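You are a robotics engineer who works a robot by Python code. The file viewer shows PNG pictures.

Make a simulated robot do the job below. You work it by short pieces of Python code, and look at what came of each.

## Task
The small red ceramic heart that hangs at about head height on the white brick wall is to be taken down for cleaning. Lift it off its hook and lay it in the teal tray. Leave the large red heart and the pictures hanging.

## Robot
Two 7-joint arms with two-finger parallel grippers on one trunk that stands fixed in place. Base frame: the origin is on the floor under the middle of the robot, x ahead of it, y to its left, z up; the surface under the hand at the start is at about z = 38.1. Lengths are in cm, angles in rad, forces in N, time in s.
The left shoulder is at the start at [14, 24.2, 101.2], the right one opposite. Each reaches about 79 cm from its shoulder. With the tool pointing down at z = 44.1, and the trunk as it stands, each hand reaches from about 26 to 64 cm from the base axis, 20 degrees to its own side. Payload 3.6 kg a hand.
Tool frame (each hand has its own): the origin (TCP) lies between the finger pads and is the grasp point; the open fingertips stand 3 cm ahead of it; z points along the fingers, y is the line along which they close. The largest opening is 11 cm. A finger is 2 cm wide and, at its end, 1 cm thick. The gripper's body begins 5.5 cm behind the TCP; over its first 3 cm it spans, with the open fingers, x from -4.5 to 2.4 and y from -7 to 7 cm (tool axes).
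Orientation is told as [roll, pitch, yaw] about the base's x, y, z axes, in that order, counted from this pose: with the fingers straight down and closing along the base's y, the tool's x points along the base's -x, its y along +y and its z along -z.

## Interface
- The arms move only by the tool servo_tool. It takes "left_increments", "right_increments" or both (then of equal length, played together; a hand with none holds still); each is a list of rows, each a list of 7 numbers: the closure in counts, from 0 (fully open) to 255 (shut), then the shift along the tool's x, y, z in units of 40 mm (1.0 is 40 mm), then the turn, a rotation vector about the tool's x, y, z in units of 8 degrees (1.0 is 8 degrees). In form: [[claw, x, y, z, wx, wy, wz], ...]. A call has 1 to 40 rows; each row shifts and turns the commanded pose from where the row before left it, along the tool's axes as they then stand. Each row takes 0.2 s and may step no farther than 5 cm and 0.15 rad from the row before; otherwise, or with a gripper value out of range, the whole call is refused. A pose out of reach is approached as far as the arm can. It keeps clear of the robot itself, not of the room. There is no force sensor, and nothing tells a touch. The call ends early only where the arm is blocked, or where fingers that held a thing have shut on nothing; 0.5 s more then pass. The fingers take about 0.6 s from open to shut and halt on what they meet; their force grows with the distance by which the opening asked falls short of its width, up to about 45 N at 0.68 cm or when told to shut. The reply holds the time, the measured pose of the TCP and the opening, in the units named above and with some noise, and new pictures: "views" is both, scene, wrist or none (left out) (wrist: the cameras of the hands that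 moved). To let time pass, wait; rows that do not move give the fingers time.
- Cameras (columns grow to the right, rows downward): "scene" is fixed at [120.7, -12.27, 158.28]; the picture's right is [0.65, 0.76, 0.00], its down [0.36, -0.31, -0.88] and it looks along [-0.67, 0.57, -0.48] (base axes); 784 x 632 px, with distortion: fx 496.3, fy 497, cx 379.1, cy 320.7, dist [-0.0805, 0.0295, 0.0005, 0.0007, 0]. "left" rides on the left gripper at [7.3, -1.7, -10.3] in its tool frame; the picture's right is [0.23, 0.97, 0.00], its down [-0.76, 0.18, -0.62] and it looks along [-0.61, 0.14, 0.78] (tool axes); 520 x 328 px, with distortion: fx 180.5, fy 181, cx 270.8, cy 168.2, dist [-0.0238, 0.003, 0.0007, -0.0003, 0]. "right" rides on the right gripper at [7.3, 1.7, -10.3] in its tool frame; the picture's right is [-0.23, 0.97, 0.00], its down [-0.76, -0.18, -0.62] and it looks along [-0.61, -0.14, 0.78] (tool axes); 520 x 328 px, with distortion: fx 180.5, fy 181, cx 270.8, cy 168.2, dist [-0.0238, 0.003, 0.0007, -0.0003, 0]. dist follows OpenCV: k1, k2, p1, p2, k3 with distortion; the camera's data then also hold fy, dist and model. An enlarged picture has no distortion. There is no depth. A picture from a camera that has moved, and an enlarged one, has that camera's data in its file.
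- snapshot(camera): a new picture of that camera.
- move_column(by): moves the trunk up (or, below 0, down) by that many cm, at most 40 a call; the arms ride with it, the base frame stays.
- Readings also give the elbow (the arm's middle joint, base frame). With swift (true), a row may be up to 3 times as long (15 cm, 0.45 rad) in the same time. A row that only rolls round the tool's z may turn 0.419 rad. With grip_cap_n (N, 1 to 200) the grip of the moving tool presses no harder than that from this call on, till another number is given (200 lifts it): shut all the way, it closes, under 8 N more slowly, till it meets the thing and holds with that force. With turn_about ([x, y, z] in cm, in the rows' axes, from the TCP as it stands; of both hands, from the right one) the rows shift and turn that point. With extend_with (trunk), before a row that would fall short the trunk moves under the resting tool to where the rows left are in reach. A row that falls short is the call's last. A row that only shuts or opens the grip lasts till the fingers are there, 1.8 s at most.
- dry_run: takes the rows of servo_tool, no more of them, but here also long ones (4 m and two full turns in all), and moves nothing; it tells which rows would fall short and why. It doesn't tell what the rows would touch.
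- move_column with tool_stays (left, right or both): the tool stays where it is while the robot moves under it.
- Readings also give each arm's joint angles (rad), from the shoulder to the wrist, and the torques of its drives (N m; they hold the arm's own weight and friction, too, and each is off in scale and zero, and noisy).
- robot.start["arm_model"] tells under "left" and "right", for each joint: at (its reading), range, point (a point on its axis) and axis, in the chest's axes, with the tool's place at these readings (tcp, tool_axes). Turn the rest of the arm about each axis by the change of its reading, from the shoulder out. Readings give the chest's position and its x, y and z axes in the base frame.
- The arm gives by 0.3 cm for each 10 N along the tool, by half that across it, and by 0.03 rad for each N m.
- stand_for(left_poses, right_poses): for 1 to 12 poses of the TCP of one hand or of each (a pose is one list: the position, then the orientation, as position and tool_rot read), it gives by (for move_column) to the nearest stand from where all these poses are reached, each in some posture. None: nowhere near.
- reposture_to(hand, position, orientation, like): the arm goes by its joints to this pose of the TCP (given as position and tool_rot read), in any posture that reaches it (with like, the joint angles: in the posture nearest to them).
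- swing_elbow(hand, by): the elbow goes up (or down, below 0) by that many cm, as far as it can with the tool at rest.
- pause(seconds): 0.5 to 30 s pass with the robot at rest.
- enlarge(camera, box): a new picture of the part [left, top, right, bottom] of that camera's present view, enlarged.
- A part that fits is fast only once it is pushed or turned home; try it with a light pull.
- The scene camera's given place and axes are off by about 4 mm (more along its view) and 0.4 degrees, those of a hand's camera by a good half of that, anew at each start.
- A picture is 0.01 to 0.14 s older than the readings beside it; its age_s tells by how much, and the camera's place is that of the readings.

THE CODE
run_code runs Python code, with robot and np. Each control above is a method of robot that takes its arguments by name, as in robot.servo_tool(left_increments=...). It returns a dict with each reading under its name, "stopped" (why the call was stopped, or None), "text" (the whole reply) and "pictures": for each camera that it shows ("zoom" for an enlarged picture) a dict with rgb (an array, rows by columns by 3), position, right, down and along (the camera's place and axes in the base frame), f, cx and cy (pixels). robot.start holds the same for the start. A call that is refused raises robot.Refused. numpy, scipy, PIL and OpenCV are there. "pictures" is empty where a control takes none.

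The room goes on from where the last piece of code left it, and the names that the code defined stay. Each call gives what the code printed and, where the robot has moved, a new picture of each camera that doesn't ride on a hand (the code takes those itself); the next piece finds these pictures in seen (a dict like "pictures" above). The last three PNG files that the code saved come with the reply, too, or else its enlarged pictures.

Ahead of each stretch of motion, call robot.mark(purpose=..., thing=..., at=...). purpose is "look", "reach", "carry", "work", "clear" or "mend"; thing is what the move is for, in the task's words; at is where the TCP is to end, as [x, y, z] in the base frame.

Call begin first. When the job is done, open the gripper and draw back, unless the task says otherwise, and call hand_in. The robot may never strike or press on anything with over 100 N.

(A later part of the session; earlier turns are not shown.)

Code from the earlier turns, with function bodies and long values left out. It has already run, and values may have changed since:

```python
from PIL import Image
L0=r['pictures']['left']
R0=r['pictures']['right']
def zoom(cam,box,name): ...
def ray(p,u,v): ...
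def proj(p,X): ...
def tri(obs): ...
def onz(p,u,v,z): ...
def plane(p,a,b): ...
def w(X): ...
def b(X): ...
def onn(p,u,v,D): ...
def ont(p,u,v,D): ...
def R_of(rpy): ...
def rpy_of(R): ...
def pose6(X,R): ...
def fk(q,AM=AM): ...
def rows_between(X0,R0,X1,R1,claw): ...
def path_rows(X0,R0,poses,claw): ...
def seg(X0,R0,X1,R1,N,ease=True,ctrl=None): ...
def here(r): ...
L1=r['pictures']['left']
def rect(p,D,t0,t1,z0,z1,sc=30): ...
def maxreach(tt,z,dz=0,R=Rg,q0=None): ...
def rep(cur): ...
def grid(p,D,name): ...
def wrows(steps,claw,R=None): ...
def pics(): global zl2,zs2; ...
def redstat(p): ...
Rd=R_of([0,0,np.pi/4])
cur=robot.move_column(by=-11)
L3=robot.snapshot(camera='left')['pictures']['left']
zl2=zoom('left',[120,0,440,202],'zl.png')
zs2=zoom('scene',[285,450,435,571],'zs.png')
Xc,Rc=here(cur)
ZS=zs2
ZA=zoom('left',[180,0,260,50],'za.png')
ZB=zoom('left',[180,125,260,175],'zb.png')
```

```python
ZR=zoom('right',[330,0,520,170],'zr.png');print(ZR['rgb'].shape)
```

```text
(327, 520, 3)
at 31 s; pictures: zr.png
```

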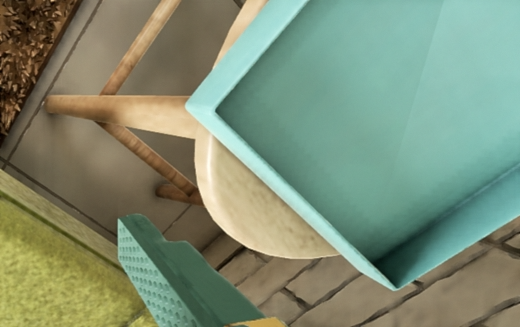

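```python
ZC=dict(ZS);ZC['cx']=ZS['cx']+8;ZC['cy']=ZS['cy']+12
for nm,o in (('NL top',[(ZC,87,519),(ZR,211,111),(L0,181,111)]),('NL bot',[(ZC,92,574),(ZR,186,107)]),('NR top',[(ZC,657,562),(ZR,396,291),(ZB,127,184)]),('NR top hands',[(ZR,396,291),(ZB,127,184),(L0,260,195)]),('FL',[(ZC,165,210),(L0,266,46)]),('FR',[(ZC,666,240),(L0,328,165)])):
    X,e=tri(o);print(nm,w(X),e)
print(w(ont(ZC,660,241,4.9)),w(ont(ZC,657,290,4.7)),w(ont(ZC,172,262,4.7)))
for z in (44,44.5,45): print(z,w(onz(ZA,197,100,z)),w(onz(ZR,420,230,z)),w(onz(ZC,657,290,z)),w(onz(ZC,172,262,z)))
for z in (47.5,48,48.5): print(z,w(onz(ZA,119,100,z)),w(onz(L3,700/2,135/2,z)),w(onz(ZR,396,291,z)),w(onz(ZR,211,111,z)))
```

```text
NL top [ 49.58 -14.61  48.53] [0.24, 0.12, 0.15]
NL bot [ 49.72 -14.62  44.39] [0.04, 0.04]
NR top [ 77.79 -14.82  48.61] [0.15, 0.3, 0.3]
NR top hands [ 77.46 -14.87  48.69] [0.22, 0.38, 0.21]
FL [49.56  5.18 48.42] [0.18, 0.18]
FR [77.65  4.99 48.49] [0.31, 0.31]
[77.52  4.9  48.84] [77.47  4.7  45.19] [50.01  4.7  44.9 ]
44 [ 57.39 -14.99  44.  ] [78.19 -9.25 44.  ] [77.48  5.74 44.  ] [49.8   5.49 44.  ]
44.5 [ 57.39 -14.86  44.5 ] [77.51 -9.42 44.5 ] [77.47  5.31 44.5 ] [49.92  5.05 44.5 ]
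45 [ 57.38 -14.73  45.  ] [76.83 -9.59 45.  ] [77.47  4.87 45.  ] [50.04  4.62 45.  ]
47.5 [ 57.68 -15.58  47.5 ] [58.67  5.78 47.5 ] [ 79.05 -14.48  47.5 ] [ 49.98 -14.41  47.5 ]
48 [ 57.67 -15.42  48.  ] [58.64  5.57 48.  ] [ 78.27 -14.58  48.  ] [ 49.72 -14.51  48.  ]
48.5 [ 57.65 -15.27  48.5 ] [58.61  5.35 48.5 ] [ 77.49 -14.68  48.5 ] [ 49.46 -14.61  48.5 ]
at 31 s; pictures: none, as the robot has not moved
```

```python
Xc,Rc=here(cur)
P=b([64.6,-4.85,49.1])
robot.mark(purpose='carry',thing='small red ceramic heart',at=[float(v) for v in P])
ps=seg(Xc,Rc,P+[0,0,0.5],Rd,8)+[(P,Rd)]
cur=robot.servo_tool(left_increments=path_rows(Xc,Rc,ps,255));rep(cur)
def pics2():
    global zl2,zs2,zr2
    zl2=zoom('left',[170,30,370,176],'zl.png')
    zs2=zoom('scene',[285,450,435,571],'zs.png')
    zr2=zoom('right',[370,0,520,110],'zr.png')
pics2();print(redstat(zl2),redstat(zr2))
```

```text
None w [64.65 -4.89 48.85] rot err (tool, mrad) [   1.1  1574.79   -5.2 ] gap 9.81 
 q [-0.691, 2.281, 0.106, 1.855, 1.588, -0.443, 1.77] 
 tau [10.85, 4.19, 3.15, -0.04, 0.23, -0.13, -0.06] [18.21, 0.89, 91.56]
(array([  120,    51,   266,   262, 37165], dtype=int32), array([262.1 , 210.48])) (array([  301,    29,   219,   215, 27318], dtype=int32), array([414.12, 133.05]))
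at 34 s; pictures: scene, zl.png, zs.png, zr.png
```

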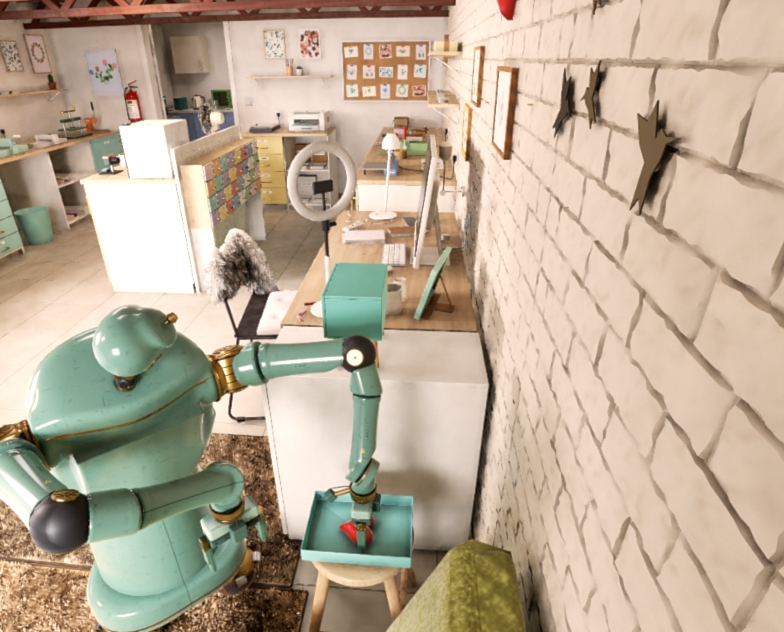

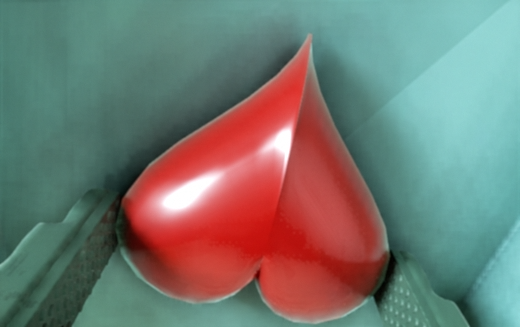

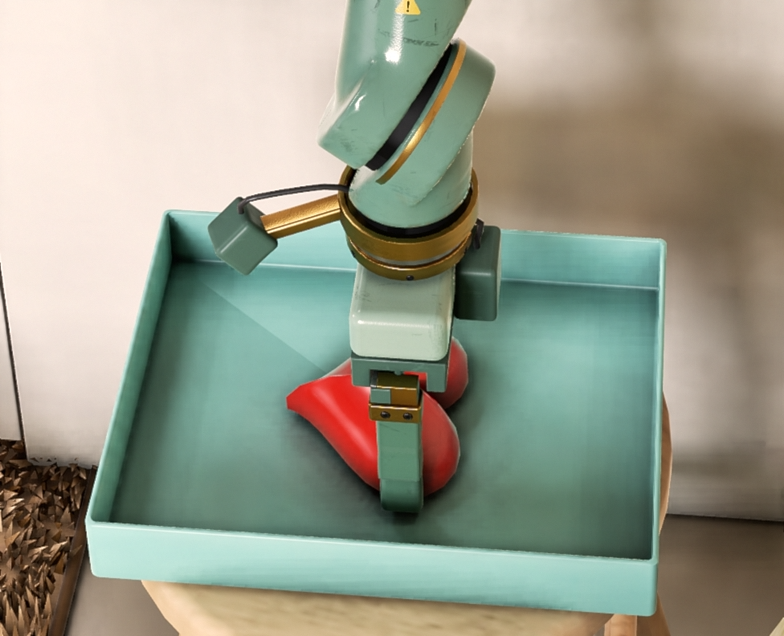

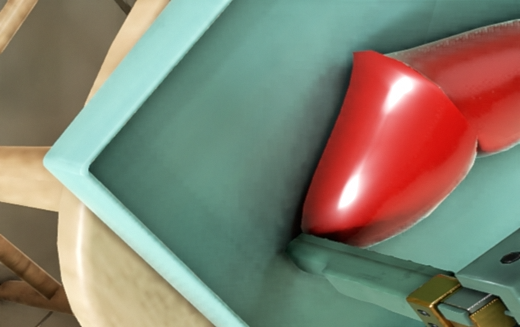

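```python
prev=(zl2,zs2,zr2)
print('tip',w(tri([(zr2,355,53),(ZC,289,409)])[0]))
robot.mark(purpose='carry',thing='small red ceramic heart',at=[float(v) for v in b([64.6,-4.9,48.0])])
cur=robot.servo_tool(left_increments=wrows([[0,0,-0.3],[0,0,-0.25],[0,0,-0.2],[0,0,-0.2]],255,Rd));rep(cur)
pics2();print(redstat(zl2),redstat(zr2))
```

```text
tip [58.13 -4.43 44.8 ]
None w [64.6  -4.85 48.6 ] rot err (tool, mrad) [   7.38 1571.79   -5.19] gap 9.81 
 q [-0.712, 2.279, 0.117, 1.843, 1.58, -0.433, 1.77] 
 tau [7.58, 3.23, 2.72, 0.09, 0.02, 0.28, -0.01] [18.13, 0.93, 91.65]
(array([  123,    52,   263,   261, 36310], dtype=int32), array([262.72, 211.51])) (array([  299,    28,   221,   214, 26834], dtype=int32), array([411.01, 131.33]))
at 35 s; pictures: scene, zl.png, zs.png, zr.png
```

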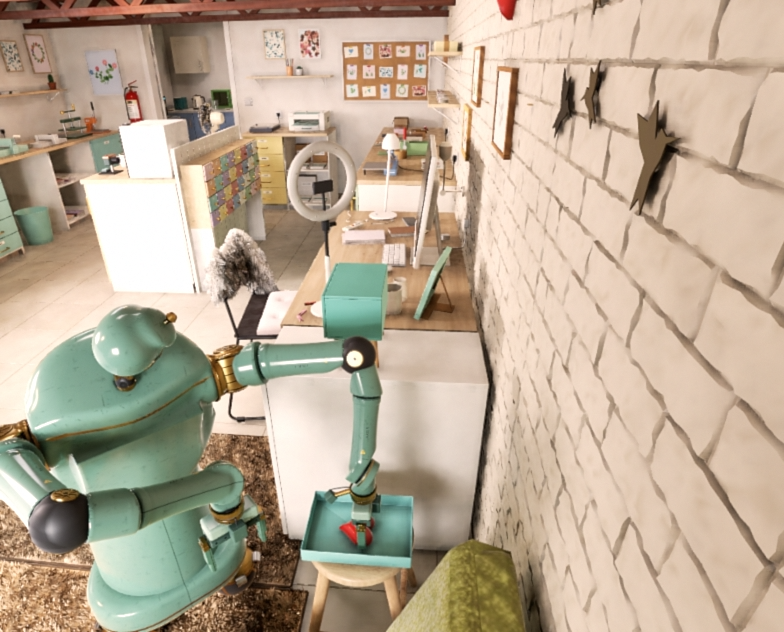

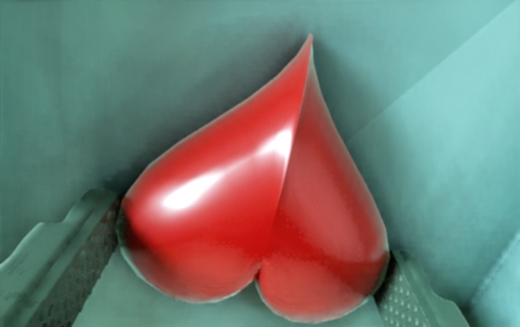

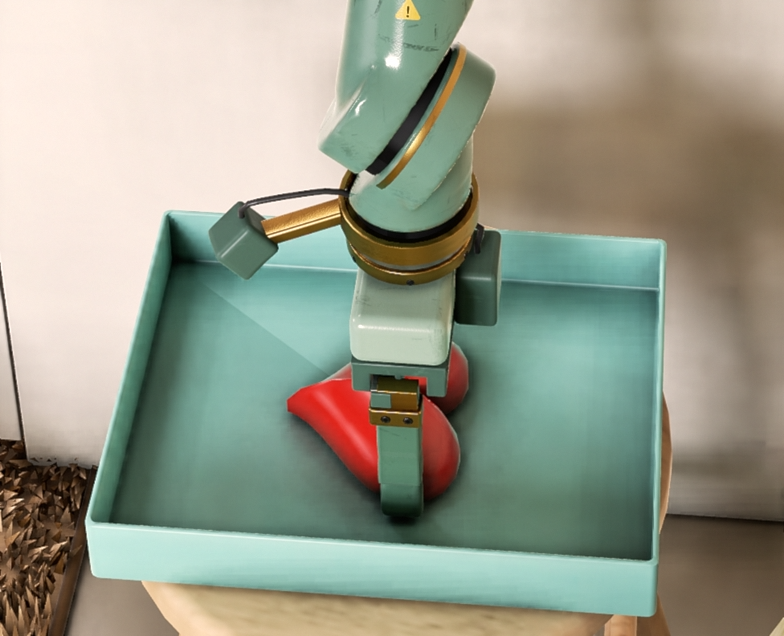

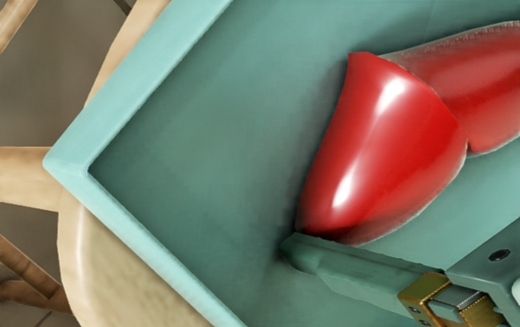

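```python
robot.mark(purpose='clear',thing='small red ceramic heart',at=[float(v) for v in b([64.6,-4.9,64.0])])
rows=wrows([[0,0,0]]+[[0,0,d] for d in (0.5,1.0,1.8,2.7,3.2,3.2,2.4,1.2)],0,Rd)
cur=robot.servo_tool(left_increments=rows);rep(cur)
zs2=zoom('scene',[285,450,435,571],'zs.png')
zw=zoom('scene',[430,0,690,210],'zw.png')
zr2=zoom('right',[370,0,520,110],'zr.png');print(redstat(zr2))
```

```text
None w [64.68 -5.01 64.22] rot err (tool, mrad) [   3.46 1568.8     0.31] gap 11.01 
 q [-0.016, 2.255, -0.141, 2.115, 2.016, -0.768, 1.557] 
 tau [9.03, 8.83, 4.25, -0.98, 0.22, -0.19, -0.11] [18.31, 1.02, 91.7]
(array([  299,    27,   221,   223, 27911], dtype=int32), array([410.62, 134.57]))
at 37 s; pictures: scene, zs.png, zw.png, zr.png
```

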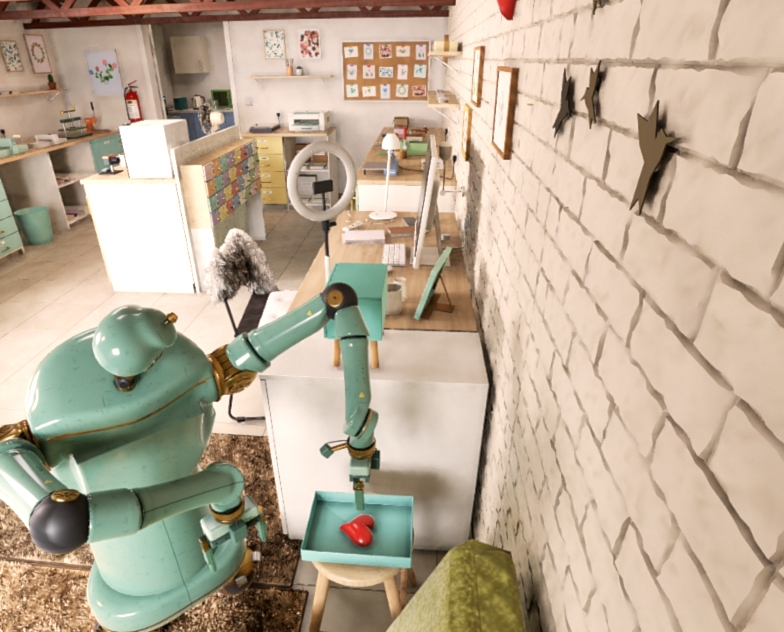

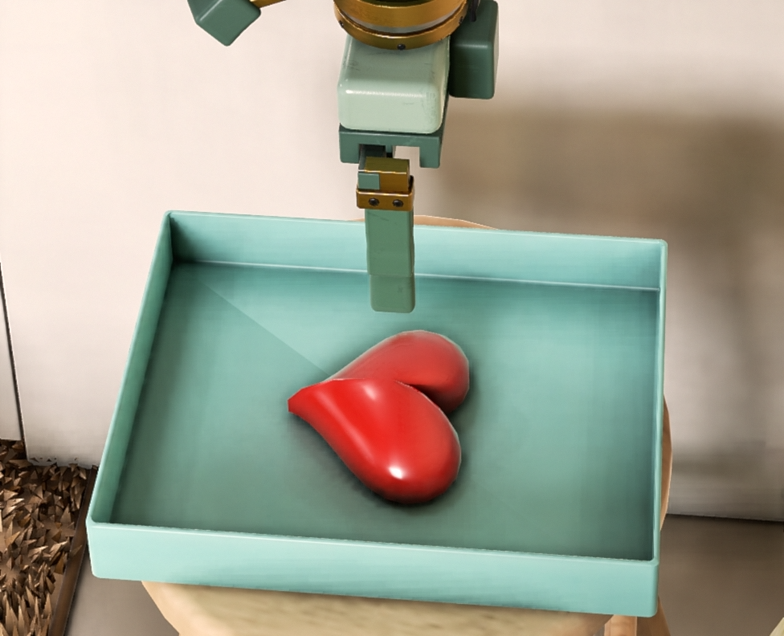

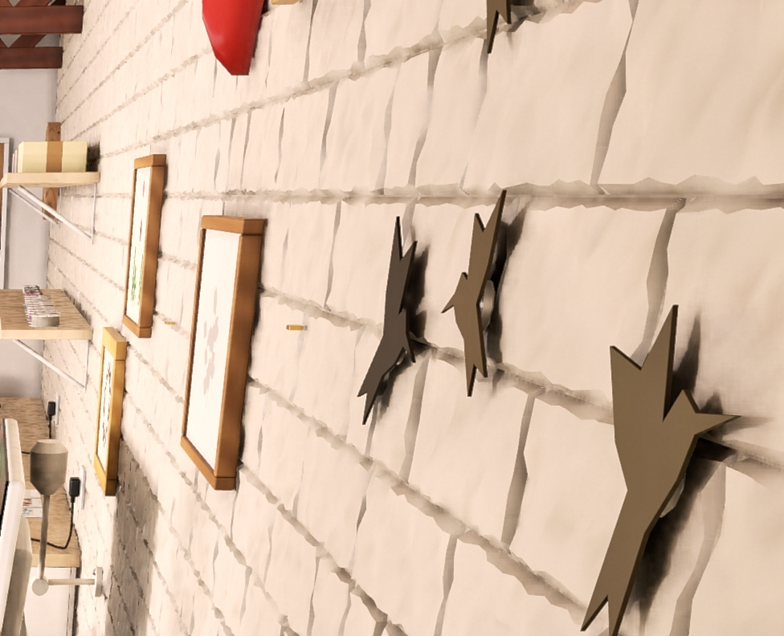

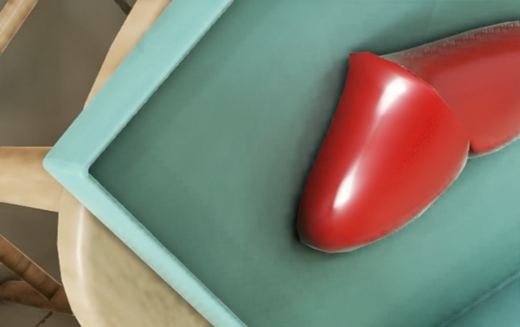

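Request:
hand_in()

```text
Handed in.
```

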